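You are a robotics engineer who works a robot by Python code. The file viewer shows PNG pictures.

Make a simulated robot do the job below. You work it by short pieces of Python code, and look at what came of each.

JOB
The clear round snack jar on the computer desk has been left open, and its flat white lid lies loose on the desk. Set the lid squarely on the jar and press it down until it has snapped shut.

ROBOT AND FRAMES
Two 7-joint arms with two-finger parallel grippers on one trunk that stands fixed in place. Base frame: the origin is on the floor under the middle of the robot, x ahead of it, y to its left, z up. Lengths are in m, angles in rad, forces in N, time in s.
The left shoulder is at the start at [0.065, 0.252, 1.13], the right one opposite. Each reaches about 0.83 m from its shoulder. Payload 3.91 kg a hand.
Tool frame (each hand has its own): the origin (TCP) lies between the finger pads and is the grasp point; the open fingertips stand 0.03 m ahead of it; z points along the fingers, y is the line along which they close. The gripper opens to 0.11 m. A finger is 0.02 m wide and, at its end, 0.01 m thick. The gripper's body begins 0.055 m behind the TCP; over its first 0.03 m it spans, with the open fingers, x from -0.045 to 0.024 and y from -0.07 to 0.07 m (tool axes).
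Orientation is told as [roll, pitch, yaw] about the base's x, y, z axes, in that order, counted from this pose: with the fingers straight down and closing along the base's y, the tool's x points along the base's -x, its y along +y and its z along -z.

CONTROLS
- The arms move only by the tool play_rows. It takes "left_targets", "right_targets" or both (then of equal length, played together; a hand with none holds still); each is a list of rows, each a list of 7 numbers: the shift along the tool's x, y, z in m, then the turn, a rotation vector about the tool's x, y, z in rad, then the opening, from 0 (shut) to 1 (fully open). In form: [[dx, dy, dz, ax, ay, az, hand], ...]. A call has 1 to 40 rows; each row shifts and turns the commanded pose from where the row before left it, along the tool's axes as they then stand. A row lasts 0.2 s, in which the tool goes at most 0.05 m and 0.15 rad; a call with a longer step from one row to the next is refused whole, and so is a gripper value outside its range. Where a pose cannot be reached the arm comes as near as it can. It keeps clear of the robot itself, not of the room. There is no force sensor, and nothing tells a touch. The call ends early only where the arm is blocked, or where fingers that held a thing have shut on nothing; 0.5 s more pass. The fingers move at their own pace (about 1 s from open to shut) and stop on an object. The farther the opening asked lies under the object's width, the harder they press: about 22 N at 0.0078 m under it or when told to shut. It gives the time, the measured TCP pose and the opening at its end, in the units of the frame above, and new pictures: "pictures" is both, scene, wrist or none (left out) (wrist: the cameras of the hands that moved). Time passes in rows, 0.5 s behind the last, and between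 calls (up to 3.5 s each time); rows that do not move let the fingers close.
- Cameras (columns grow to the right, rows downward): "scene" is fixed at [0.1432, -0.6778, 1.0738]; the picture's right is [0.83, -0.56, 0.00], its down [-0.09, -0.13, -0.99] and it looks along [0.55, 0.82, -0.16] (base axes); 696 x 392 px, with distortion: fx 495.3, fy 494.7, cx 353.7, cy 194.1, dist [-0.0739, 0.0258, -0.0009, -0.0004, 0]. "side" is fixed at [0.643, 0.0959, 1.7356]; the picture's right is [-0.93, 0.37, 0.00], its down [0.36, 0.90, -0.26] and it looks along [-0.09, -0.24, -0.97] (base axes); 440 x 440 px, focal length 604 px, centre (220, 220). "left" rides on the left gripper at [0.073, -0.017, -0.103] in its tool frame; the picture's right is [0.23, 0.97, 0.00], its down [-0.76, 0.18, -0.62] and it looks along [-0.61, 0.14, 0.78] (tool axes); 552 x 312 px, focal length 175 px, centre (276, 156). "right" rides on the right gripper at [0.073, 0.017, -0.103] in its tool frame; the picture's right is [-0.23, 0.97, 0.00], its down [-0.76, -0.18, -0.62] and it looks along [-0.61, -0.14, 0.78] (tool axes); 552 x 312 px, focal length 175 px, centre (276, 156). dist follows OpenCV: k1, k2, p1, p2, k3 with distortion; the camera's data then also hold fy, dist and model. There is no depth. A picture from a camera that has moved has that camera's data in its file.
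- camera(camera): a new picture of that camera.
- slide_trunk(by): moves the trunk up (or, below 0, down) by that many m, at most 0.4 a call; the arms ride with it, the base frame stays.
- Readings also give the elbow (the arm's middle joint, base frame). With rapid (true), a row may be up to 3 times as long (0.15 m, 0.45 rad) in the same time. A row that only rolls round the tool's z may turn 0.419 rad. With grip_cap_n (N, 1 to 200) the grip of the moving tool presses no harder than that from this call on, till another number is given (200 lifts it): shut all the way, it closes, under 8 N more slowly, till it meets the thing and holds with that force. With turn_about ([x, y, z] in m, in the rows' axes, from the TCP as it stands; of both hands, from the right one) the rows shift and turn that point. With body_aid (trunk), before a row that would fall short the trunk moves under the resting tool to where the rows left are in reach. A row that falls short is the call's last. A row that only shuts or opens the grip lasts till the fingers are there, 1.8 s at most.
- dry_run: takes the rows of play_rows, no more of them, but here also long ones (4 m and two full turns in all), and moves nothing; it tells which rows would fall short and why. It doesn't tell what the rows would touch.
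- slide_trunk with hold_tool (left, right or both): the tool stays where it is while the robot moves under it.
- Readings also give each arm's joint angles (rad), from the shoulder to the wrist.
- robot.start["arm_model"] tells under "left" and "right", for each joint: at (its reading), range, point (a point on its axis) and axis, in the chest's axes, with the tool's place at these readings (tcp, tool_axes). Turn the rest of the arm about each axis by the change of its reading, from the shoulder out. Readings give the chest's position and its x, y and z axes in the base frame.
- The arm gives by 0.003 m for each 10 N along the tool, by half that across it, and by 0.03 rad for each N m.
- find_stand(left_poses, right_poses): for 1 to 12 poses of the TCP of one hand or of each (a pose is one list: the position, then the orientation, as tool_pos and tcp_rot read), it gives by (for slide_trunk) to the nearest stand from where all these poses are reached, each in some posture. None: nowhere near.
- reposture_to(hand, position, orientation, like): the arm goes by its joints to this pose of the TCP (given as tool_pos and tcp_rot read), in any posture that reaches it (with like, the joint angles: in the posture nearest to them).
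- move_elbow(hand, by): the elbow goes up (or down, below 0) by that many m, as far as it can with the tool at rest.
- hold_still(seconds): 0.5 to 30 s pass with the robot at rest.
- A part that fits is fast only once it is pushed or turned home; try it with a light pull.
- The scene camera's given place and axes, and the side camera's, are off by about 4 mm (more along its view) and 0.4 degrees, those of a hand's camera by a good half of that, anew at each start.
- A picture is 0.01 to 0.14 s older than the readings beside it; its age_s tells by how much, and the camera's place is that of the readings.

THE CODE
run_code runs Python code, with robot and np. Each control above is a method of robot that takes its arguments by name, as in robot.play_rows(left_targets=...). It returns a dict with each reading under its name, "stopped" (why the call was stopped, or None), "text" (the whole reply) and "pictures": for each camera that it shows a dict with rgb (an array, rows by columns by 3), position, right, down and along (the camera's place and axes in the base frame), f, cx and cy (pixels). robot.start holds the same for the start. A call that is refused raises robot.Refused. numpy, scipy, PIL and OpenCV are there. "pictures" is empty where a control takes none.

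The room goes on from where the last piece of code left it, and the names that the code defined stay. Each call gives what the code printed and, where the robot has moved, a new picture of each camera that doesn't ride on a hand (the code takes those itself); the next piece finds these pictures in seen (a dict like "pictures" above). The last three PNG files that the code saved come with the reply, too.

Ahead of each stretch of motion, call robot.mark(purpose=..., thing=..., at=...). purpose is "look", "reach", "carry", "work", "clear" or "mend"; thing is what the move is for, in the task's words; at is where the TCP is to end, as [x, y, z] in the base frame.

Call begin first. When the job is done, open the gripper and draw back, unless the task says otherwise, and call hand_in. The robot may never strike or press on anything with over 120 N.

Request:
begin()

```text
The code runs in /workdir/runs/start0.
t: 0.0
left_tool_pos: [0.6095, 0.2528, 0.863]
left_tcp_rot: [0.002, -0.002, 0.001]
left_width: 0.11
left_joint angles: [1.363, -0.281, 0.428, 1.272, -0.56, -2.009, -0.337]
left_elbow: [0.3314, 0.17, 0.9474]
right_tool_pos: [0.4125, -0.2888, 1.1037]
right_tcp_rot: [0.001, 0.0, 0.001]
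right_width: 0.1101
right_joint angles: [0.077, 2.307, 0.632, 2.047, 2.217, -1.365, 0.785]
right_elbow: [0.1783, -0.4879, 1.3376]
trunk travel left (down, up): [-0.394, 0.121]
chest position: [0.0472, -0.0002, 1.139]
chest axes: [[0.8878, 0.0, -0.4602], [0.0, 1.0, 0.0], [0.4602, 0.0, 0.8878]]
at 0 s; pictures: scene, side
```

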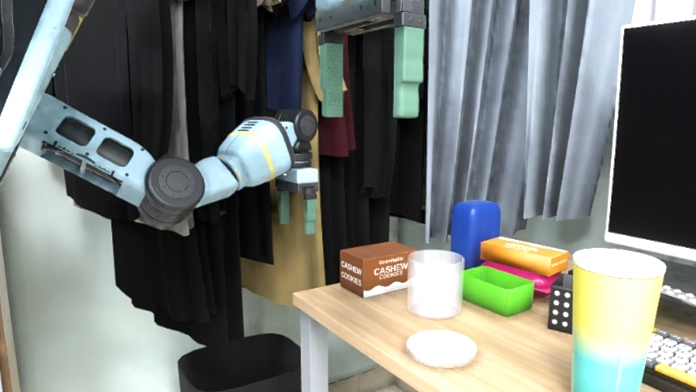

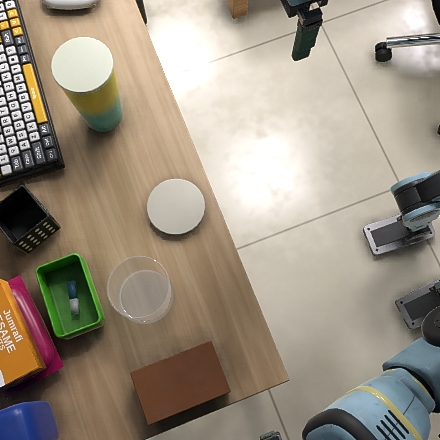

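```python
from PIL import Image
import cv2
print(robot.start.keys())
P=robot.start['pictures']
for k,v in P.items():
    print(k,{a:(b if a!='rgb' else b.shape) for a,b in v.items()})
print(robot.start['arm_model'])
def crop(p,x0,y0,x1,y1,s,name):
    im=Image.fromarray(p['rgb'] if isinstance(p,dict) else p).crop((x0,y0,x1,y1)).resize(((x1-x0)*s,(y1-y0)*s),Image.BICUBIC); im.save(name)
crop(P['scene'],380,230,510,380,7,'a.png')
crop(P['side'],90,160,230,340,6,'b.png')
r=robot.camera(camera='right'); Image.fromarray(r['pictures']['right']['rgb']).resize((1104,624)).save('c.png')
```

```text
dict_keys(['stopped', 'text', 't', 'left_tool_pos', 'left_tcp_rot', 'left_width', 'left_joint angles', 'left_elbow', 'right_tool_pos', 'right_tcp_rot', 'right_width', 'right_joint angles', 'right_elbow', 'trunk travel left (down, up)', 'chest position', 'chest axes', 'pictures', 'arm_model'])
scene {'position': array([ 0.1432, -0.6778,  1.0738]), 'right': array([ 0.8312, -0.5559,  0.    ]), 'down': array([-0.087 , -0.1301, -0.9877]), 'along': array([ 0.5491,  0.821 , -0.1565]), 'f': 495.3, 'cx': 353.7, 'cy': 194.1, 'fy': 494.7, 'dist': array([-0.0739,  0.0258, -0.0009, -0.0004,  0.    ]), 'model': 'radial', 'age_s': 0.096, 'rgb': (392, 696, 3)}
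right {'position': array([ 0.3393, -0.272 ,  1.2057]), 'right': array([ 0.2276,  0.9738, -0.0013]), 'down': array([ 0.7611, -0.177 ,  0.6241]), 'along': array([ 0.6075, -0.143 , -0.7814]), 'f': 174.6, 'cx': 276.0, 'cy': 156.0, 'age_s': 0.112, 'rgb': (312, 552, 3)}
left {'position': array([0.5368, 0.2337, 0.9675]), 'right': array([-2.273e-01,  9.739e-01, -3.000e-04]), 'down': array([0.7621, 0.178 , 0.6226]), 'along': array([ 0.6063,  0.1412, -0.7825]), 'f': 174.6, 'cx': 276.0, 'cy': 156.0, 'age_s': 0.113, 'rgb': (312, 552, 3)}
side {'position': array([0.643 , 0.0959, 1.7356]), 'right': array([-0.9287,  0.3708,  0.    ]), 'down': array([ 0.3585,  0.898 , -0.255 ]), 'along': array([-0.0945, -0.2368, -0.9669]), 'f': 604.4, 'cx': 220.0, 'cy': 220.0, 'age_s': 0.113, 'rgb': (440, 440, 3)}
{'left': {'at': [1.36345, -0.28187, 0.42813, 1.27269, -0.56095, -2.0094, -0.33737], 'range': [[-1.15192, 2.96706], [-0.40143, 2.56563], [-2.56563, 2.56563], [0.03491, 2.51327], [-2.86234, 2.86234], [-2.00713, 2.00713], [-3.00197, 3.00197]], 'point': [[0.02, 0.182, 0.0], [0.02, 0.252, 0.0], [0.1139, 0.2242, -0.0197], [0.3418, 0.1714, -0.0398], [0.4215, 0.1894, 0.0226], [0.5391, 0.2519, 0.1835], [0.5644, 0.252, 0.1347]], 'axis': [[0.0, -1.0, 0.0], [0.2058, 0.0, 0.9786], [-0.94, 0.2781, 0.1977], [-0.1621, -0.8739, 0.4584], [-0.5631, -0.2995, -0.7702], [0.2938, -0.9437, 0.1522], [-0.4603, -0.0001, 0.8878]], 'slides': [False, False, False, False, False, False, False], 'tcp': [0.6266, 0.252, 0.0148], 'tool_axes': [[-0.8878, 0.0001, -0.4603], [0.0, 1.0, 0.0001], [0.4603, 0.0001, -0.8878]]}, 'right': {'at': [0.07749, 2.30715, 0.63146, 2.0471, 2.21709, -1.36397, 0.78557], 'range': [[-1.15192, 2.96706], [-0.40143, 2.56563], [-2.56563, 2.56563], [0.03491, 2.51327], [-2.86234, 2.86234], [-2.00713, 2.00713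], [-3.00197, 3.00197]], 'point': [[0.02, -0.182, 0.0], [0.02, -0.252, 0.0], [0.0148, -0.326, 0.0668], [0.0258, -0.4867, 0.2378], [0.1047, -0.433, 0.2759], [0.2528, -0.2884, 0.3043], [0.2781, -0.2884, 0.2555]], 'axis': [[0.0, -1.0, 0.0], [-0.997, 0.0, -0.0774], [-0.052, -0.741, 0.6695], [-0.6349, 0.542, 0.5505], [0.7089, 0.692, 0.1362], [0.6276, -0.707, 0.326], [0.4606, -0.0004, -0.8876]], 'slides': [False, False, False, False, False, False, False], 'tcp': [0.3403, -0.2885, 0.1357], 'tool_axes': [[-0.8876, 0.0, -0.4606], [0.0002, 1.0, -0.0004], [0.4606, -0.0004, -0.8876]]}}
at 0 s; pictures: a.png, b.png, c.png
```

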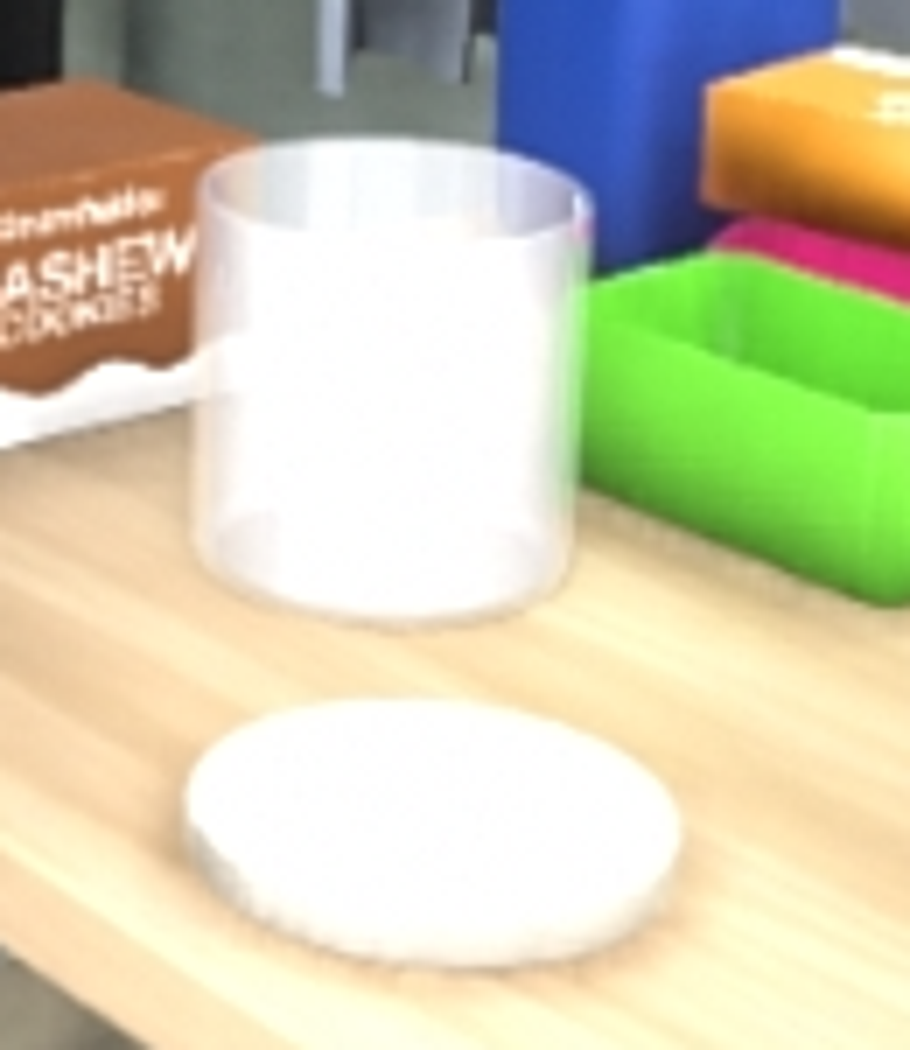

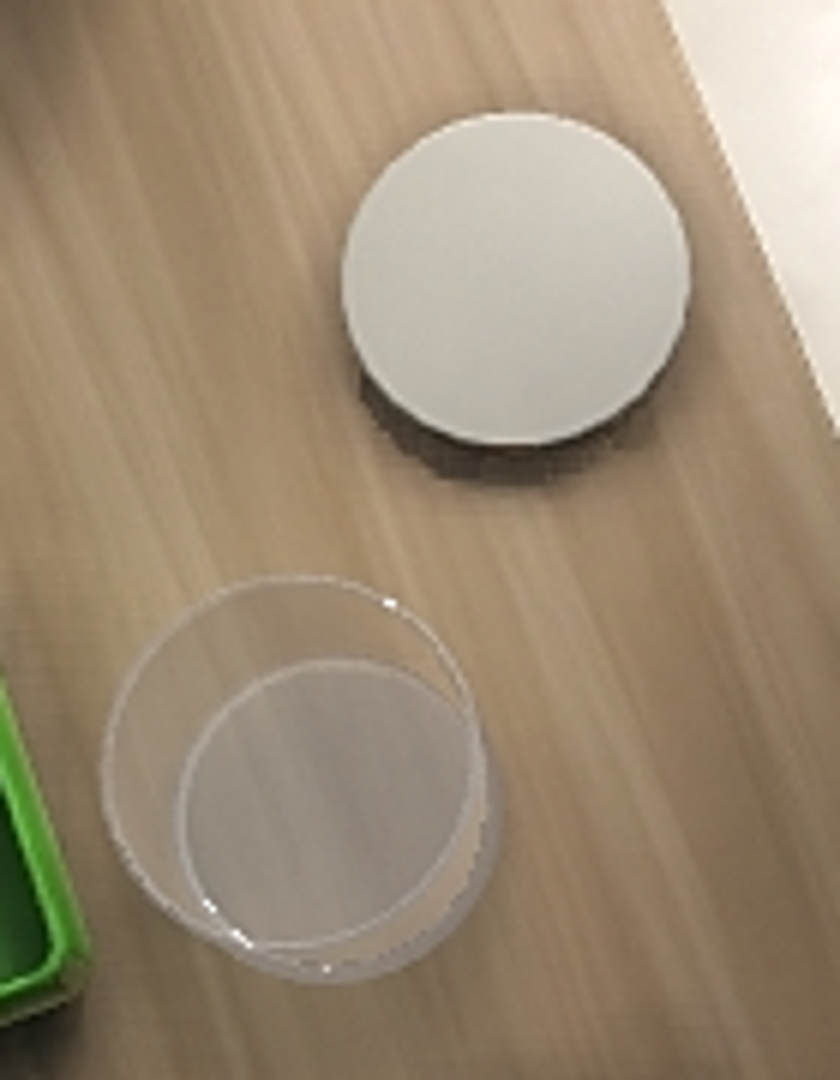

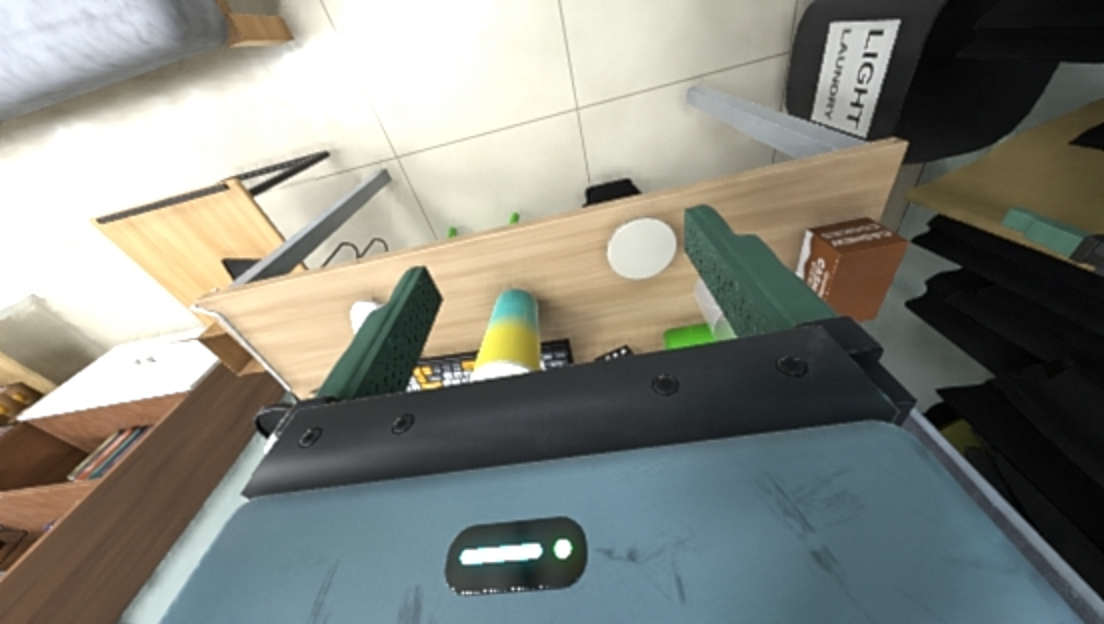

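```python
from scipy.optimize import least_squares
from scipy.spatial.transform import Rotation as Rot
def proj(p,X):
    X=np.atleast_2d(X)-p['position']
    x=X@p['right']/(X@p['along']); y=X@p['down']/(X@p['along'])
    if 'dist' in p:
        k1,k2,p1,p2,k3=p['dist']; r2=x*x+y*y; d=1+k1*r2+k2*r2*r2+k3*r2**3
        x,y=x*d+2*p1*x*y+p2*(r2+2*x*x), y*d+p1*(r2+2*y*y)+2*p2*x*y
    return np.c_[p['f']*x+p['cx'],p.get('fy',p['f'])*y+p['cy']]
def ray(p,u,v):
    if 'dist' in p:
        K=np.array([[p['f'],0,p['cx']],[0,p['fy'],p['cy']],[0,0,1]])
        x,y=cv2.undistortPoints(np.array([[[u,v]]],float),K,np.array(p['dist']))[0,0]
    else: x,y=(u-p['cx'])/p['f'],(v-p['cy'])/p['f']
    d=p['along']+x*p['right']+y*p['down']; return d/np.linalg.norm(d)
def tri(*obs):
    A=np.zeros((3,3));b=np.zeros(3)
    for p,u,v in obs:
        d=ray(p,u,v);M=np.eye(3)-np.outer(d,d);A+=M;b+=M@p['position']
    X=np.linalg.solve(A,b); return X,[proj(p,X)[0]-[u,v] for p,u,v in obs]
def onz(p,u,v,z):
    d=ray(p,u,v);return p['position']+d*(z-p['position'][2])/d[2]
S,D,Rr,L=P['scene'],P['side'],P['right'],P['left']
print('lid',tri((S,380+433/7,230+815/7),(D,90+517/6,160+279/6),(Rr,321,124)))
print('lid',tri((S,380+433/7,230+815/7),(D,90+517/6,160+279/6)))
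print('jar top',tri((S,380+396/7,230+190/7),(D,90+293/6,160+762/6)))
print('jar bot',tri((S,380+385/7,230+555/7),(D,90+340/6,160+820/6)))
print('corner',tri((S,293.5,293),(D,289,380),(Rr,453,71)))
Image.fromarray(L['rgb']).resize((1104,624)).save('c.png')
Image.fromarray(S['rgb']).resize((1392,784),Image.BICUBIC).save('a.png')
Image.fromarray(D['rgb']).resize((1100,1100),Image.BICUBIC).save('b.png')
```

```text
lid (array([ 0.60952056, -0.19925554,  0.747861  ]), [array([-2.98679892,  0.957577  ]), array([-2.22781956, -1.30199336]), array([0.3764897 , 0.27296094])])
lid (array([ 0.6101333 , -0.19848872,  0.74836415]), [array([-3.031177  ,  0.31878696]), array([-2.42786341, -0.8536001 ])])
jar top (array([ 0.7098531 , -0.07652937,  0.83497388]), [array([-2.7309463 ,  0.37068672]), array([-2.96680237, -1.05092903])])
jar bot (array([ 0.71056899, -0.07494145,  0.74002734]), [array([-3.10168083,  0.33898388]), array([-3.13427108, -1.06042787])])
corner (array([0.54357466, 0.13399081, 0.73768819]), [array([-2.0361646 ,  1.54051674]), array([-2.33933622, -1.56466583]), array([1.93141786, 0.692281  ])])
at 0 s; pictures: c.png, a.png, b.png
```

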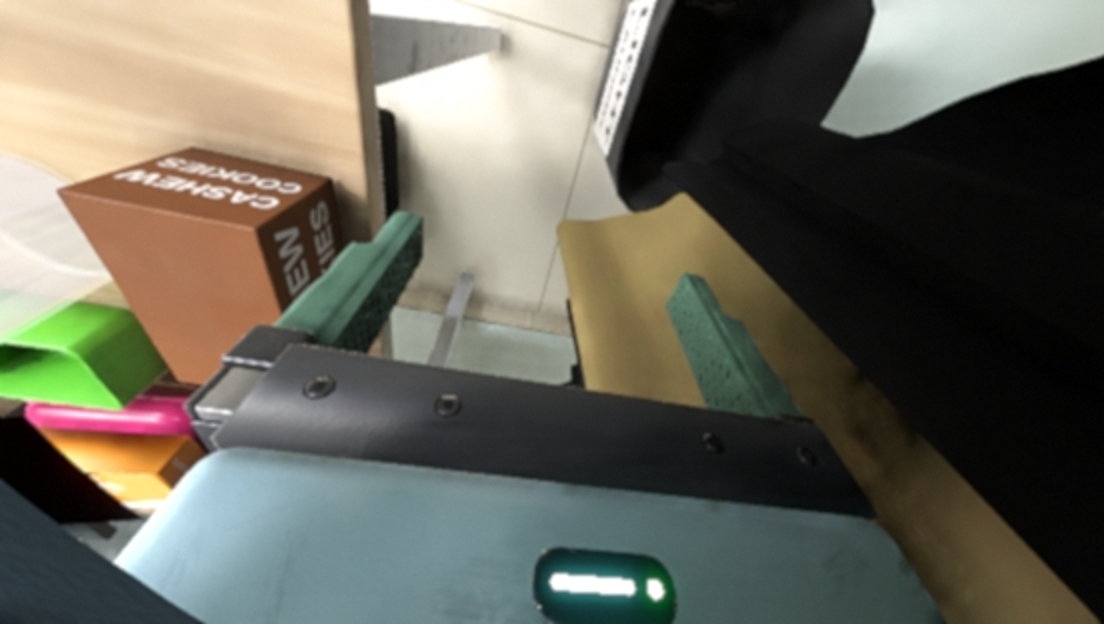

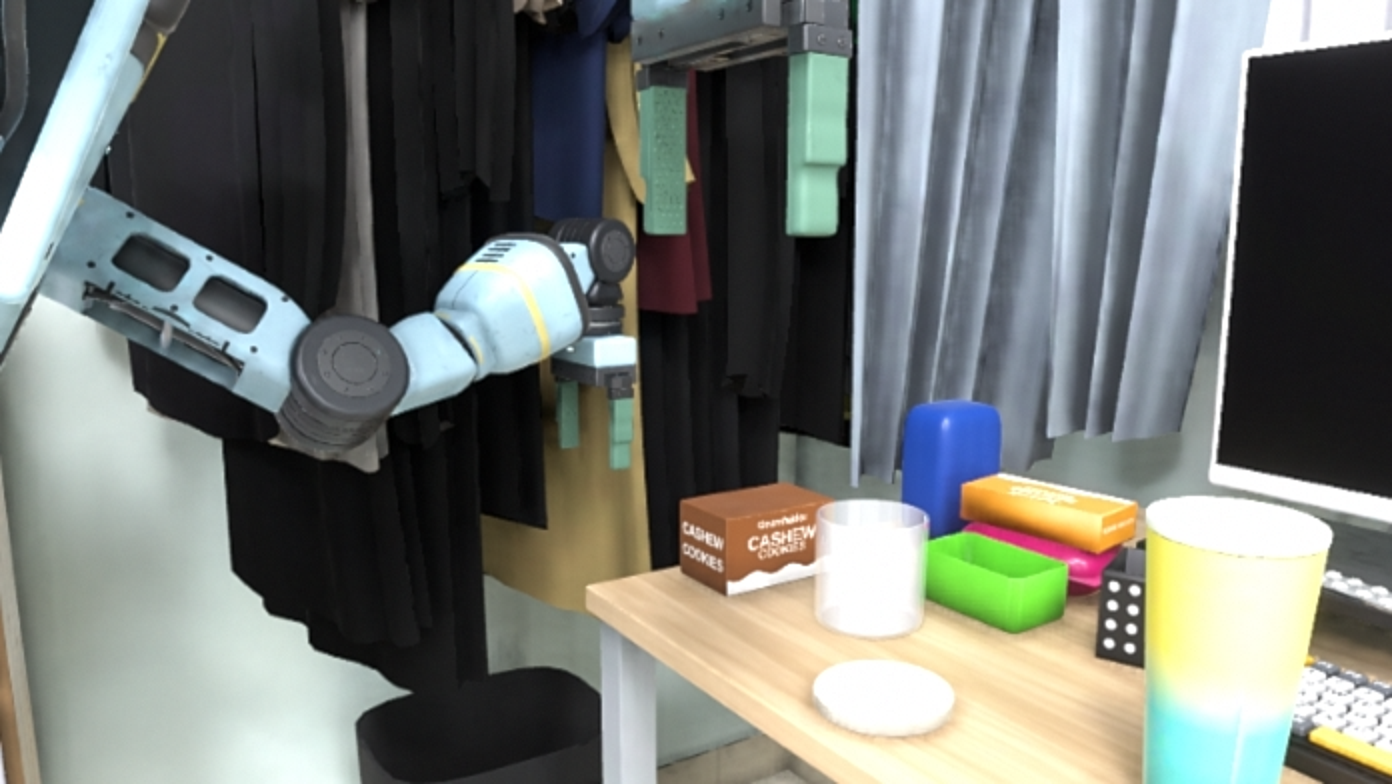

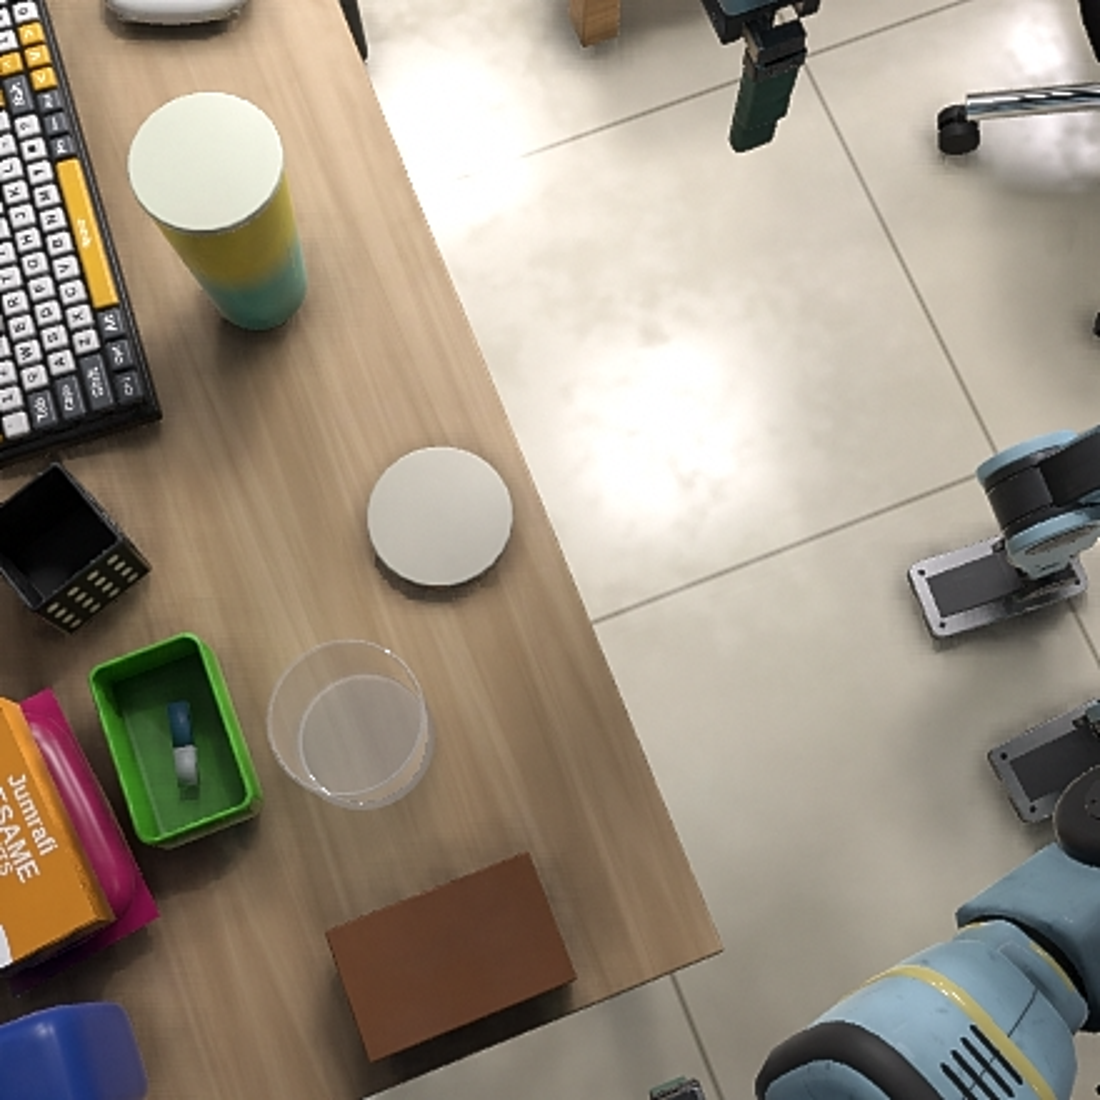

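```python
R0=np.diag([-1.,1,-1])
def Rof(rpy): return Rot.from_euler('xyz',rpy).as_matrix()@R0
for yaw in [0,0.4,0.8,-0.4]:
    poses=[[0.61,-0.199,0.85,0,0,yaw],[0.61,-0.199,0.765,0,0,yaw],[0.71,-0.076,0.91,0,0,yaw],[0.71,-0.076,0.85,0,0,yaw]]
    try:
        r=robot.find_stand(right_poses=poses); print(yaw,r['text'])
    except Exception as e: print(e)
```

```text
0 by: None
0.4 by: None
0.8 by: None
-0.4 by: None
at 0 s; pictures: scene, side
```

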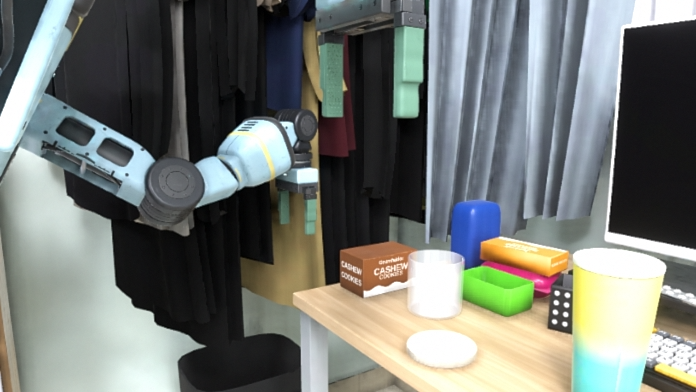

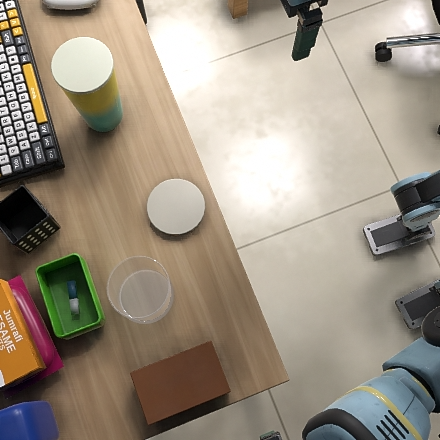

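```python
for yaw in [0,0.28]:
  for pitch in [0,-0.1,-0.2,-0.3,-0.4,-0.5,-0.7]:
    out=[]
    for poses in ([[0.61,-0.199,0.85,0,pitch,yaw],[0.61,-0.199,0.765,0,pitch,yaw]],[[0.71+0.025*np.sin(pitch),-0.076,0.90,0,pitch,yaw],[0.71+0.025*np.sin(pitch),-0.076,0.85,0,pitch,yaw]]):
        r=robot.find_stand(right_poses=poses); out.append(r['text'])
    print(yaw,pitch,out)
```

```text
0 0 ['by: -0.2', 'by: None']
0 -0.1 ['by: -0.1', 'by: None']
0 -0.2 ['by: -0.1', 'by: -0.2']
0 -0.3 ['by: -0.1', 'by: -0.2']
0 -0.4 ['by: 0.0', 'by: -0.2']
0 -0.5 ['by: 0.0', 'by: -0.2']
0 -0.7 ['by: 0.0', 'by: -0.2']
0.28 0 ['by: -0.2', 'by: None']
0.28 -0.1 ['by: -0.1', 'by: None']
0.28 -0.2 ['by: -0.1', 'by: -0.2']
0.28 -0.3 ['by: -0.1', 'by: -0.2']
0.28 -0.4 ['by: 0.0', 'by: -0.2']
0.28 -0.5 ['by: 0.0', 'by: -0.2']
0.28 -0.7 ['by: 0.0', 'by: -0.1']
at 0 s; pictures: scene, side
```

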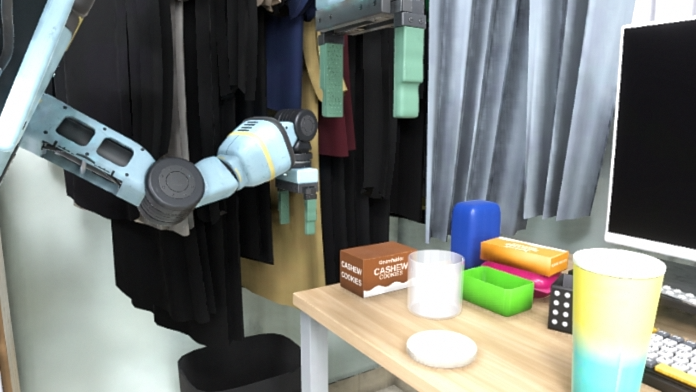

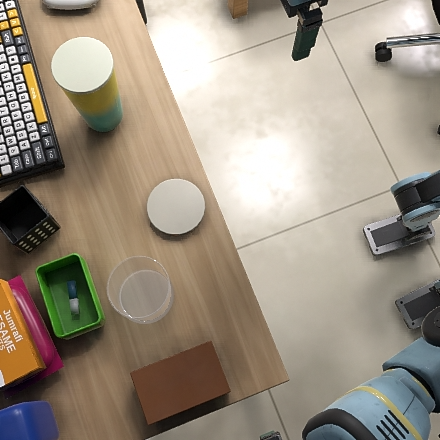

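```python
cur_p=np.array(robot.start['right_tool_pos']); cur_R=Rof(robot.start['right_tcp_rot'])
def rows_for(p0,Ra,wps):
    rows=[];p=np.array(p0);R=Ra
    for q,Rq,g in wps:
        rows.append([*(R.T@(np.array(q)-p)),*Rot.from_matrix(R.T@Rq).as_rotvec(),g]); p=np.array(q);R=Rq
    return [[float(x) for x in r] for r in rows]
for yaw in [0,0.28]:
  for pitch in [0,-0.2,-0.3,-0.4,-0.5,-0.7,-0.9]:
    R=Rof([0,pitch,yaw]); z=R[:,2]
    a=np.array([0.61,-0.199,0.744])-0.024*z; b=np.array([0.71,-0.076,0.833])-0.024*z; up=np.array([0,0,1.])
    rows=rows_for(cur_p,cur_R,[(a+0.07*up,R,1),(a,R,1),(a+0.125*up,R,1),(b+0.035*up,R,1),(b-0.01*up,R,1)])
    r=robot.dry_run(right_targets=rows); print(yaw,pitch,r['text'])
```

```text
0 0 right hand would fall short: row 1, 2, 3, 4, 5 (row 1: joint 1, 2 at its end (1 is at the shoulder); short by 0.035 m and 0.0 rad; the last pose is in reach with the trunk moved by -0.2 m; with body_aid the robot looks for a place from which the rows are in reach)
0 -0.2 right hand would fall short: row 2, 3, 4, 5 (row 2: joint 1, 2 at its end (1 is at the shoulder); short by 0.058 m and 0.0 rad; another posture of the arm reaches the last pose; with body_aid the robot looks for a place from which the rows are in reach)
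0 -0.3 right hand would fall short: row 2, 4, 5 (row 2: joint 1, 2 at its end (1 is at the shoulder); short by 0.03 m and 0.0 rad; another posture of the arm reaches the last pose; with body_aid the robot looks for a place from which the rows are in reach)
0 -0.4 right hand would fall short: row 2, 4, 5 (row 2: joint 1, 2 at its end (1 is at the shoulder); short by 0.011 m and 0.0 rad; another posture of the arm reaches the last pose; with body_aid the robot looks for a place from which the rows are in reach)
0 -0.5 right hand would fall short: row 4, 5 (row 4: joint 1, 2 at its end (1 is at the shoulder); short by 0.111 m and 0.0 rad; another posture of the arm reaches the last pose; with body_aid the robot looks for a place from which the rows are in reach)
0 -0.7 right hand would fall short: row 4, 5 (row 4: joint 1, 2 at its end (1 is at the shoulder); short by 0.096 m and 0.0 rad; another posture of the arm reaches the last pose; with body_aid the robot looks for a place from which the rows are in reach)
0 -0.9 right hand would fall short: row 2, 4, 5 (row 2: joint 1, 2 at its end (1 is at the shoulder); short by 0.013 m and 0.0 rad; another posture of the arm reaches the last pose; with body_aid the robot looks for a place from which the rows are in reach)
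0.28 0 right hand would fall short: row 1, 2, 3, 4, 5 (row 1: joint 1, 2 at its end (1 is at the shoulder); short by 0.035 m and 0.035 rad; the last pose is in reach with the trunk moved by -0.2 m; with body_aid the robot looks for a place from which the rows are in reach)
0.28 -0.2 right hand would fall short: row 2, 4, 5 (row 2: joint 1, 2 at its end (1 is at the shoulder); short by 0.041 m and 0.0 rad; another posture of the arm reaches the last pose; with body_aid the robot looks for a place from which the rows are in reach)
0.28 -0.3 right hand would fall short: row 2, 4, 5 (row 2: joint 1, 2 at its end (1 is at the shoulder); short by 0.008 m and 0.0 rad; another posture of the arm reaches the last pose; with body_aid the robot looks for a place from which the rows are in reach)
0.28 -0.4 right hand would fall short: row 4, 5 (row 4: joint 1, 2 at its end (1 is at the shoulder); short by 0.106 m and 0.0 rad; another posture of the arm reaches the last pose; with body_aid the robot looks for a place from which the rows are in reach)
0.28 -0.5 right hand would fall short: row 4, 5 (row 4: joint 1, 2 at its end (1 is at the shoulder); short by 0.091 m and 0.0 rad; another posture of the arm reaches the last pose; with body_aid the robot looks for a place from which the rows are in reach)
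0.28 -0.7 right hand would fall short: row 4, 5 (row 4: joint 1, 2 at its end (1 is at the shoulder); short by 0.069 m and 0.0 rad; another posture of the arm reaches the last pose; with body_aid the robot looks for a place from which the rows are in reach)
0.28 -0.9 right hand would fall short: row 4, 5 (row 4: joint 1, 2 at its end (1 is at the shoulder); short by 0.055 m and 0.0 rad; another posture of the arm reaches the last pose; with body_aid the robot looks for a place from which the rows are in reach)
at 0 s; pictures: scene, side
```

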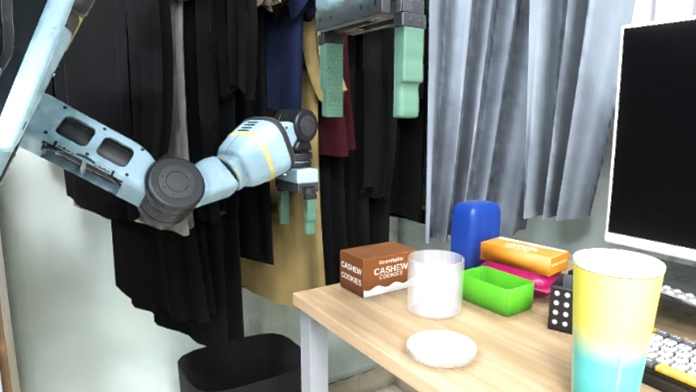

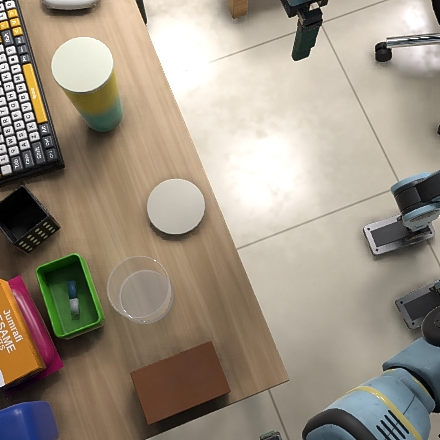

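```python
AM=robot.start['arm_model']
CP=np.array(robot.start['chest position']); CA=np.array(robot.start['chest axes']).T
def fk(q,hand='right',cp=None,ca=None,full=False):
    cp=CP if cp is None else cp; ca=CA if ca is None else ca
    m=AM[hand]; R=np.eye(3); t=np.zeros(3); pts=[]
    for i in range(7):
        a=np.array(m['axis'][i]);a/=np.linalg.norm(a);pt=np.array(m['point'][i])
        pts.append(cp+ca@(R@pt+t))
        Ri=Rot.from_rotvec(a*(q[i]-m['at'][i])).as_matrix()
        t=t+R@(pt-Ri@pt); R=R@Ri
    p=cp+ca@(R@np.array(m['tcp'])+t); Rt=ca@R@np.array(m['tool_axes']).T
    return (p,Rt,np.array(pts)) if full else (p,Rt)
q0=np.array(robot.start['right_joint angles']); print(fk(q0,full=True))
rg=np.array(AM['right']['range'])
def ik(p,R,qs,w=1e-3):
    def f(q):
        a,b=fk(q); return np.r_[a-p,0.3*Rot.from_matrix(b@R.T).as_rotvec(),w*(q-qs)]
    s=least_squares(f,np.clip(qs,rg[:,0]+0.02,rg[:,1]-0.02),bounds=(rg[:,0],rg[:,1])); return s.x,np.linalg.norm(s.fun[:6])
np.set_printoptions(precision=4,suppress=True,linewidth=150)
for yaw,pitch in [(0.28,-0.2),(0.28,-0.35),(0.28,-0.5)]:
    R=Rof([0,pitch,yaw]); z=R[:,2]
    a=np.array([0.61,-0.199,0.744])-0.024*z; b=np.array([0.71,-0.076,0.833])-0.024*z
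    for seed in ([1.9,0.5,-1.3,1.2,1.5,-1.3,0.3],[1.5,0.4,-0.7,1.2,0.9,-1.6,0.3]):
        print(yaw,pitch,seed); q=np.array(seed)
        for p in (a+0.1*up,a,a+0.125*up,b+0.035*up,b-0.01*up):
            q,e=ik(p,R,q); print('  ',q,round(e,4),fk(q,full=True)[2][3])
print('tumbler top',tri((S,619,263),(D,82,65)))
```

```text
(array([ 0.41167688, -0.28875803,  1.10284587]), array([[-9.99979159e-01, -7.92096706e-04, -2.54175100e-04],
       [-7.85145902e-04,  9.99999357e-01, -8.80109273e-04],
       [ 2.54866110e-04, -9.27061547e-04, -9.99979160e-01]]), array([[ 0.064956  , -0.1822    ,  1.129796  ],
       [ 0.064956  , -0.2522    ,  1.129796  ],
       [ 0.09110669, -0.32621005,  1.19147105],
       [ 0.17962411, -0.48692672,  1.33816977],
       [ 0.26719448, -0.43320868,  1.33569873],
       [ 0.41171729, -0.28856685,  1.2927964 ],
       [ 0.41168232, -0.28859325,  1.23782872]]))
0.28 -0.2 [1.9, 0.5, -1.3, 1.2, 1.5, -1.3, 0.3]
   [ 1.8229  0.6263 -1.4541  1.4896  1.2796 -1.3718  0.5883] 0.0 [ 0.3456 -0.4231  1.0689]
   [ 1.6779  0.5719 -1.5129  1.3601  1.1852 -1.1954  0.5588] 0.0 [ 0.3416 -0.407   1.024 ]
   [ 1.8606  0.6322 -1.4383  1.5055  1.3073 -1.4143  0.5907] 0.0 [ 0.3468 -0.4248  1.0802]
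   [ 1.9211  0.0272 -1.4311  0.614   1.3258 -1.3532  0.3079] 0.0 [ 0.3963 -0.2314  1.0914]
   [ 1.8572 -0.0117 -1.445   0.5265  1.3112 -1.2756  0.2672] 0.0 [ 0.392  -0.2184  1.0701]
0.28 -0.2 [1.5, 0.4, -0.7, 1.2, 0.9, -1.6, 0.3]
   [ 1.4181  0.4558 -0.7857  1.4896  0.8528 -1.7365  0.3887] 0.0 [ 0.3264 -0.3796  0.9652]
   [ 1.297   0.4315 -0.8423  1.3602  0.7699 -1.5198  0.3369] 0.0 [ 0.3063 -0.371   0.9315]
   [ 1.4568  0.4567 -0.7752  1.5056  0.878  -1.7848  0.4003] 0.0 [ 0.3325 -0.3801  0.9757]
   [ 1.7683 -0.041  -0.8726  0.6141  0.7828 -1.5106  0.2179] 0.0 [ 0.3889 -0.2155  1.0565]
   [ 1.7252 -0.0683 -0.8863  0.5266  0.7685 -1.4095  0.1867] 0.0 [ 0.3843 -0.2062  1.0427]
0.28 -0.35 [1.9, 0.5, -1.3, 1.2, 1.5, -1.3, 0.3]
   [ 1.7675  0.7022 -1.4215  1.6294  1.1411 -1.2693  0.6687] 0.0 [ 0.3288 -0.4444  1.0582]
   [ 1.6208  0.6476 -1.4842  1.4961  1.0253 -1.0891  0.6592] 0.0 [ 0.324  -0.429   1.0145]
   [ 1.8049  0.7082 -1.4028  1.6471  1.1735 -1.3133  0.667 ] 0.0 [ 0.3302 -0.4461  1.069 ]
   [ 1.8703  0.1794 -1.4071  0.9362  1.1902 -1.2591  0.4878] 0.0 [ 0.3933 -0.2824  1.0755]
   [ 1.8067  0.1576 -1.4285  0.881   1.1638 -1.1821  0.4721] 0.0 [ 0.3896 -0.275   1.054 ]
0.28 -0.35 [1.5, 0.4, -0.7, 1.2, 0.9, -1.6, 0.3]
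   [ 1.3363  0.5139 -0.7567  1.6295  0.789  -1.6242  0.4235] 0.0 [ 0.3062 -0.3978  0.9502]
   [ 1.2104  0.4901 -0.8143  1.4962  0.6971 -1.4007  0.3797] 0.0 [ 0.2835 -0.3896  0.9176]
   [ 1.377   0.5153 -0.7464  1.6471  0.8171 -1.6743  0.4344] 0.0 [ 0.3132 -0.3984  0.9605]
   [ 1.6453  0.0743 -0.8579  0.9362  0.7113 -1.4763  0.3301] 0.0 [ 0.3794 -0.2542  1.0168]
   [ 1.5921  0.0624 -0.8769  0.8811  0.6894 -1.3843  0.3145] 0.0 [ 0.3728 -0.2499  0.9999]
0.28 -0.5 [1.9, 0.5, -1.3, 1.2, 1.5, -1.3, 0.3]
   [ 1.6879  0.7655 -1.374   1.7457  0.9759 -1.1762  0.7448] 0.0 [ 0.3107 -0.4615  1.0433]
   [ 1.5385  0.7077 -1.4362  1.6016  0.8356 -0.994   0.7557] 0.0 [ 0.3045 -0.4459  1.0003]
   [ 1.7243  0.7721 -1.352   1.7664  1.0136 -1.2219  0.7383] 0.0 [ 0.3125 -0.4633  1.0534]
   [ 1.8065  0.2752 -1.3697  1.1435  1.0229 -1.1746  0.6153] 0.0 [ 0.3851 -0.3143  1.0568]
   [ 1.7439  0.2564 -1.3945  1.0908  0.9862 -1.0957  0.6113] 0.0 [ 0.3808 -0.3079  1.0359]
0.28 -0.5 [1.5, 0.4, -0.7, 1.2, 0.9, -1.6, 0.3]
   [ 1.2463  0.5618 -0.7241  1.7457  0.7071 -1.5001  0.4508] 0.0 [ 0.2842 -0.4126  0.9352]
   [ 1.1181  0.5348 -0.7818  1.6016  0.6062 -1.2679  0.4155] 0.0 [ 0.2595 -0.4036  0.9042]
   [ 1.2885  0.5643 -0.7141  1.7664  0.7376 -1.5526  0.4607] 0.0 [ 0.292  -0.4136  0.9452]
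   [ 1.5454  0.1456 -0.8377  1.1435  0.6215 -1.4017  0.397 ] 0.0 [ 0.3659 -0.2784  0.987 ]
   [ 1.4905  0.1374 -0.8586  1.0909  0.5945 -1.3078  0.3875] 0.0 [ 0.3576 -0.2752  0.9701]
tumbler top (array([ 0.6682, -0.4106,  0.9141]), [array([-3.3904,  1.1913]), array([-2.0197, -1.6328])])
at 0 s; pictures: none, as the robot has not moved
```

```python
RPY=[0,-0.28,0.28]; RG=Rof(RPY); zt=RG[:,2]
a=np.array([0.61,-0.199,0.744])-0.026*zt
pre=a+np.array([0,0,0.075])
print(pre)
for seed in ([1.9,0.5,-1.3,1.2,1.5,-1.3,0.3],[1.5,0.4,-0.7,1.2,0.9,-1.6,0.3],[1.7,0.5,-1.0,1.2,1.2,-1.4,0.3]):
    q1,e=ik(pre,RG,np.array(seed)); print(q1,e)
    for s in np.linspace(0,1,9):
        p,R,pts=fk(q0+(q1-q0)*s,full=True); print('  ',p,R[:,2],pts[3])
def overlay(p,circs,box,s,name,pts=()):
    x0,y0,x1,y1=box
    im=np.array(Image.fromarray(p['rgb']).crop(box).resize(((x1-x0)*s,(y1-y0)*s),Image.BICUBIC))
    for c,r in circs:
        t=np.linspace(0,2*np.pi,60); X=np.array(c)+r*np.c_[np.cos(t),np.sin(t),0*t]
        for u in (proj(p,X)-[x0,y0])*s: cv2.circle(im,(int(round(u[0])),int(round(u[1]))),1,(255,0,0),-1)
    for X in pts:
        u=(proj(p,X)[0]-[x0,y0])*s; cv2.circle(im,(int(round(u[0])),int(round(u[1]))),2,(0,0,255),-1)
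    Image.fromarray(im).save(name)
def tips(p,R,w):
    return [np.array(p)+R@np.array([sx*0.01,sy*(w/2+th),0.03]) for sx in(-1,1) for sy in(-1,1) for th in (0,0.01)]
tp=tips(cur_p,cur_R,0.11)+tips(robot.start['left_tool_pos'],Rof(robot.start['left_tcp_rot']),0.11)
overlay(S,[],(260,60,440,250),6,'a.png',tp)
overlay(D,[],(270,0,350,80),10,'b.png',tp)
overlay(Rr,[],(160,80,420,200),5,'c.png',tp)
print(np.linalg.norm(onz(D,90+342/6,160+279/6,0.748)-onz(D,90+692/6,160+279/6,0.748)),np.linalg.norm(onz(D,90+100/6,160+762/6,0.835)-onz(D,90+487/6,160+762/6,0.835)))
```

```text
[ 0.6031 -0.201   0.844 ]
[ 1.7593  0.6614 -1.4505  1.5488  1.1804 -1.2775  0.6304] 4.919741391254749e-06
   [ 0.4117 -0.2888  1.1028] [-0.0003 -0.0009 -1.    ] [ 0.1796 -0.4869  1.3382]
   [ 0.4265 -0.3864  1.1015] [ 0.1254  0.0558 -0.9905] [ 0.1261 -0.5338  1.299 ]
   [ 0.4281 -0.46    1.0675] [ 0.2039  0.1178 -0.9719] [ 0.0927 -0.5666  1.2397]
   [ 0.4346 -0.4941  1.0077] [ 0.2379  0.1893 -0.9526] [ 0.0859 -0.5832  1.1707]
   [ 0.456  -0.4832  0.9396] [ 0.2342  0.259  -0.937 ] [ 0.1072 -0.5827  1.1047]
   [ 0.4909 -0.433   0.8819] [ 0.205   0.3028 -0.9307] [ 0.1526 -0.5655  1.0535]
   [ 0.5311 -0.3577  0.8461] [ 0.175   0.2938 -0.9397] [ 0.2133 -0.5331  1.026 ]
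   [ 0.5689 -0.2751  0.8343] [ 0.1823  0.2162 -0.9592] [ 0.278  -0.4879  1.0262]
   [ 0.6031 -0.201   0.844 ] [ 0.2656  0.0764 -0.961 ] [ 0.3353 -0.433   1.053 ]
[ 1.3413  0.4872 -0.7826  1.5489  0.799  -1.6305  0.3993] 2.8520758339244514e-06
   [ 0.4117 -0.2888  1.1028] [-0.0003 -0.0009 -1.    ] [ 0.1796 -0.4869  1.3382]
   [ 0.4296 -0.3846  1.104 ] [ 0.1321  0.0273 -0.9908] [ 0.1329 -0.5364  1.2918]
   [ 0.4331 -0.4624  1.0744] [ 0.2095  0.0522 -0.9764] [ 0.1022 -0.5697  1.2273]
   [ 0.4374 -0.5075  1.0185] [ 0.2401  0.0865 -0.9669] [ 0.0932 -0.5844  1.1528]
   [ 0.4535 -0.5118  0.95  ] [ 0.2368  0.1288 -0.963 ] [ 0.1078 -0.5796  1.0785]
   [ 0.4843 -0.4752  0.8865] [ 0.2148  0.165  -0.9626] [ 0.1438 -0.5557  1.0142]
   [ 0.5254 -0.404   0.8429] [ 0.1939  0.1752 -0.9652] [ 0.1953 -0.514   0.9682]
   [ 0.5682 -0.3088  0.8282] [ 0.201   0.1452 -0.9688] [ 0.2539 -0.4574  0.9458]
   [ 0.6031 -0.201   0.844 ] [ 0.2656  0.0764 -0.961 ] [ 0.3098 -0.3893  0.9483]
[ 1.5434  0.6105 -1.1225  1.5489  1.013  -1.4508  0.5398] 3.688115691332194e-06
   [ 0.4117 -0.2888  1.1028] [-0.0003 -0.0009 -1.    ] [ 0.1796 -0.4869  1.3382]
   [ 0.4278 -0.3847  1.1027] [ 0.1255  0.0397 -0.9913] [ 0.13   -0.5343  1.2966]
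   [ 0.4303 -0.4601  1.0715] [ 0.2006  0.082  -0.9762] [ 0.0981 -0.5672  1.2364]
   [ 0.4354 -0.5001  1.0146] [ 0.2314  0.1341 -0.9635] [ 0.0898 -0.5834  1.1663]
   [ 0.4537 -0.4981  0.947 ] [ 0.2282  0.1895 -0.955 ] [ 0.107  -0.5821  1.0972]
   [ 0.4864 -0.4562  0.8865] [ 0.2043  0.2292 -0.9517] [ 0.1469 -0.5634  1.0397]
   [ 0.5276 -0.3838  0.8466] [ 0.1811  0.2302 -0.9561] [ 0.2027 -0.5286  1.0021]
   [ 0.5685 -0.2945  0.8327] [ 0.1902  0.1778 -0.9655] [ 0.265  -0.48    0.9892]
   [ 0.6031 -0.201   0.844 ] [ 0.2656  0.0764 -0.961 ] [ 0.3235 -0.4208  1.0016]
0.09916366939872664 0.096575238286094
at 0 s; pictures: a.png, b.png, c.png
```

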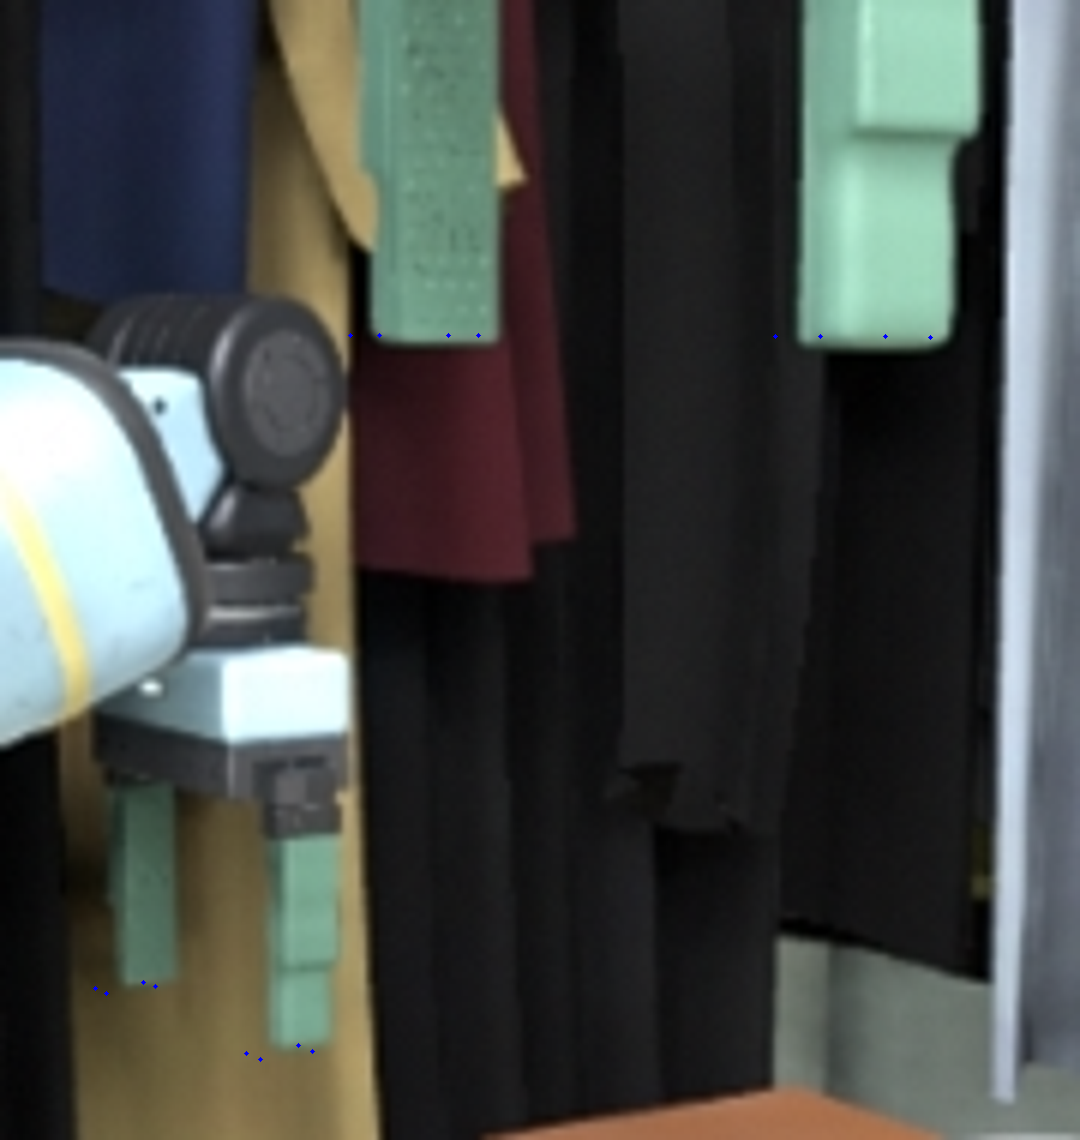

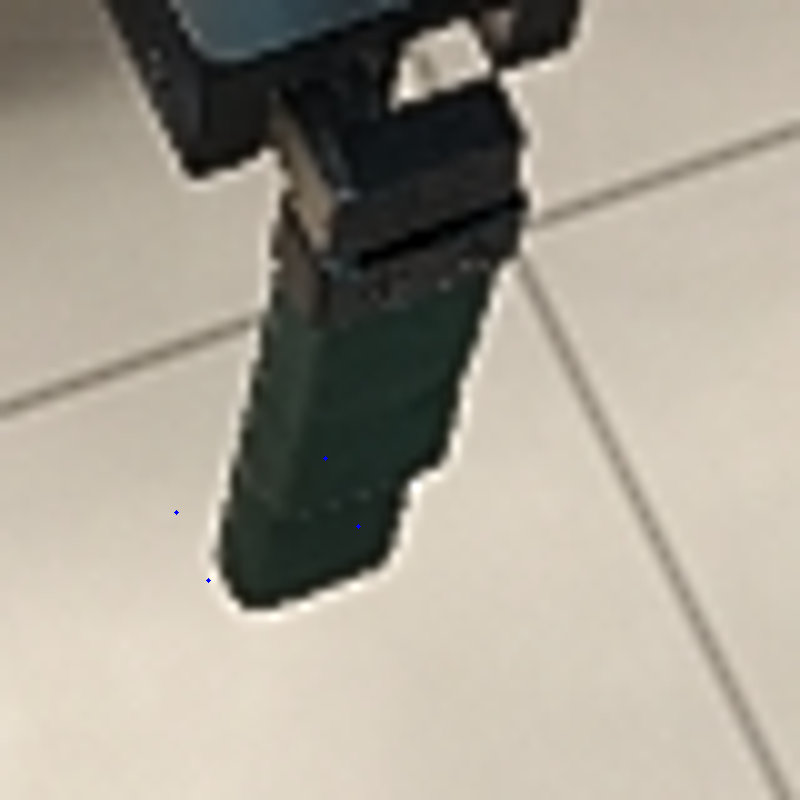

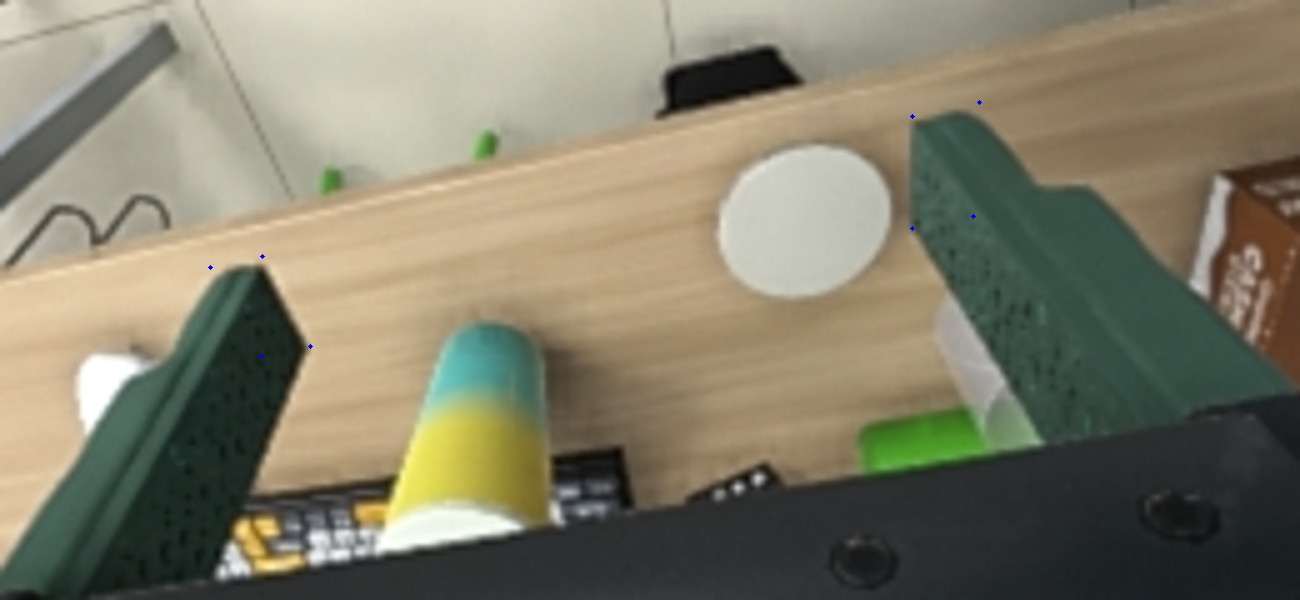

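```python
box=np.array([[x,y,z] for x in(-0.045,0,0.03) for y in(-0.08,0,0.08) for z in(-0.055,-0.12)]+[[x,y,z] for x in (-0.01,0.01) for y in(-0.07,0.07) for z in (0.03,-0.02)])
print('castor',onz(D,383,52,0.03))
for pre in (a-0.085*zt,a-0.11*zt):
  print(pre)
  for seed in ([2.2,0.6,-2.0,1.5,1.5,-1.0,0.6],[1.9,0.5,-1.3,1.2,1.5,-1.3,0.3],[1.7,0.5,-1.0,1.2,1.2,-1.4,0.3]):
    q1,e=ik(pre,RG,np.array(seed)); cl=[];dev=[];zz=[]
    u=(pre-cur_p)/np.linalg.norm(pre-cur_p)
    for s in np.linspace(0,1,60):
        p,R=fk(q0+(q1-q0)*s); X=p+box@R.T
        cl.append(np.min(np.hypot(np.maximum(np.linalg.norm(X[:,:2]-[0.668,-0.41],axis=1)-0.047,0),np.maximum(X[:,2]-0.915,0))))
        dev.append(np.linalg.norm(np.cross(p-cur_p,u))); zz.append(X[:,2].min())
    print(q1,min(cl),max(dev),min(zz))
# what the hand camera would see from there
def handcam(p,R):
    c=dict(Rr); Rs=Rof(robot.start['right_tcp_rot']); ps=np.array(robot.start['right_tool_pos'])
    c['position']=p+R@Rs.T@(Rr['position']-ps)
    for k in('right','down','along'): c[k]=R@Rs.T@Rr[k]
    return c
overlay(handcam(a-0.085*zt,RG),[([0.61,-0.199,0.748],0.0495),([0.71,-0.076,0.835],0.048),([0.71,-0.076,0.738],0.048)],(0,0,552,312),2,'a.png')
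overlay(handcam(a+0.125*up,RG),[([0.61,-0.199,0.748+0.125],0.0495),([0.71,-0.076,0.835],0.048),([0.71,-0.076,0.738],0.048)],(0,0,552,312),2,'b.png')
overlay(handcam(a+[0.1,0.123,0.12],RG),[([0.71,-0.076,0.748+0.12],0.0495),([0.71,-0.076,0.835],0.048),([0.71,-0.076,0.738],0.048)],(0,0,552,312),2,'c.png')
```

```text
castor [-0.2033 -0.6396  0.03  ]
[ 0.5805 -0.2075  0.8507]
[ 2.1687  0.6693 -2.0343  1.663   1.4217 -0.9666  0.7818] 0.06956234703968102 0.20714984201287392 0.7896997270022128
[ 1.7523  0.724  -1.4416  1.6631  1.1697 -1.3014  0.6781] 0.04385508091431681 0.22788219394438206 0.7993992944875615
[ 1.5229  0.6704 -1.1117  1.6631  1.0195 -1.4771  0.5862] 0.03765020977548324 0.23679397536183389 0.8004146063335486
[ 0.5739 -0.2094  0.8747]
[ 2.2171  0.6977 -2.0241  1.7131  1.4456 -1.0053  0.7852] 0.07226678761166261 0.20078126919048547 0.8122093568741674
[ 1.7869  0.7487 -1.4263  1.7131  1.1993 -1.3448  0.6924] 0.04818497967816493 0.22051533278924534 0.8211350795108169
[ 1.5518  0.6917 -1.0952  1.7132  1.0516 -1.5248  0.6058] 0.04261765276369694 0.22907756926611028 0.8218564581770682
at 0 s; pictures: a.png, b.png, c.png
```

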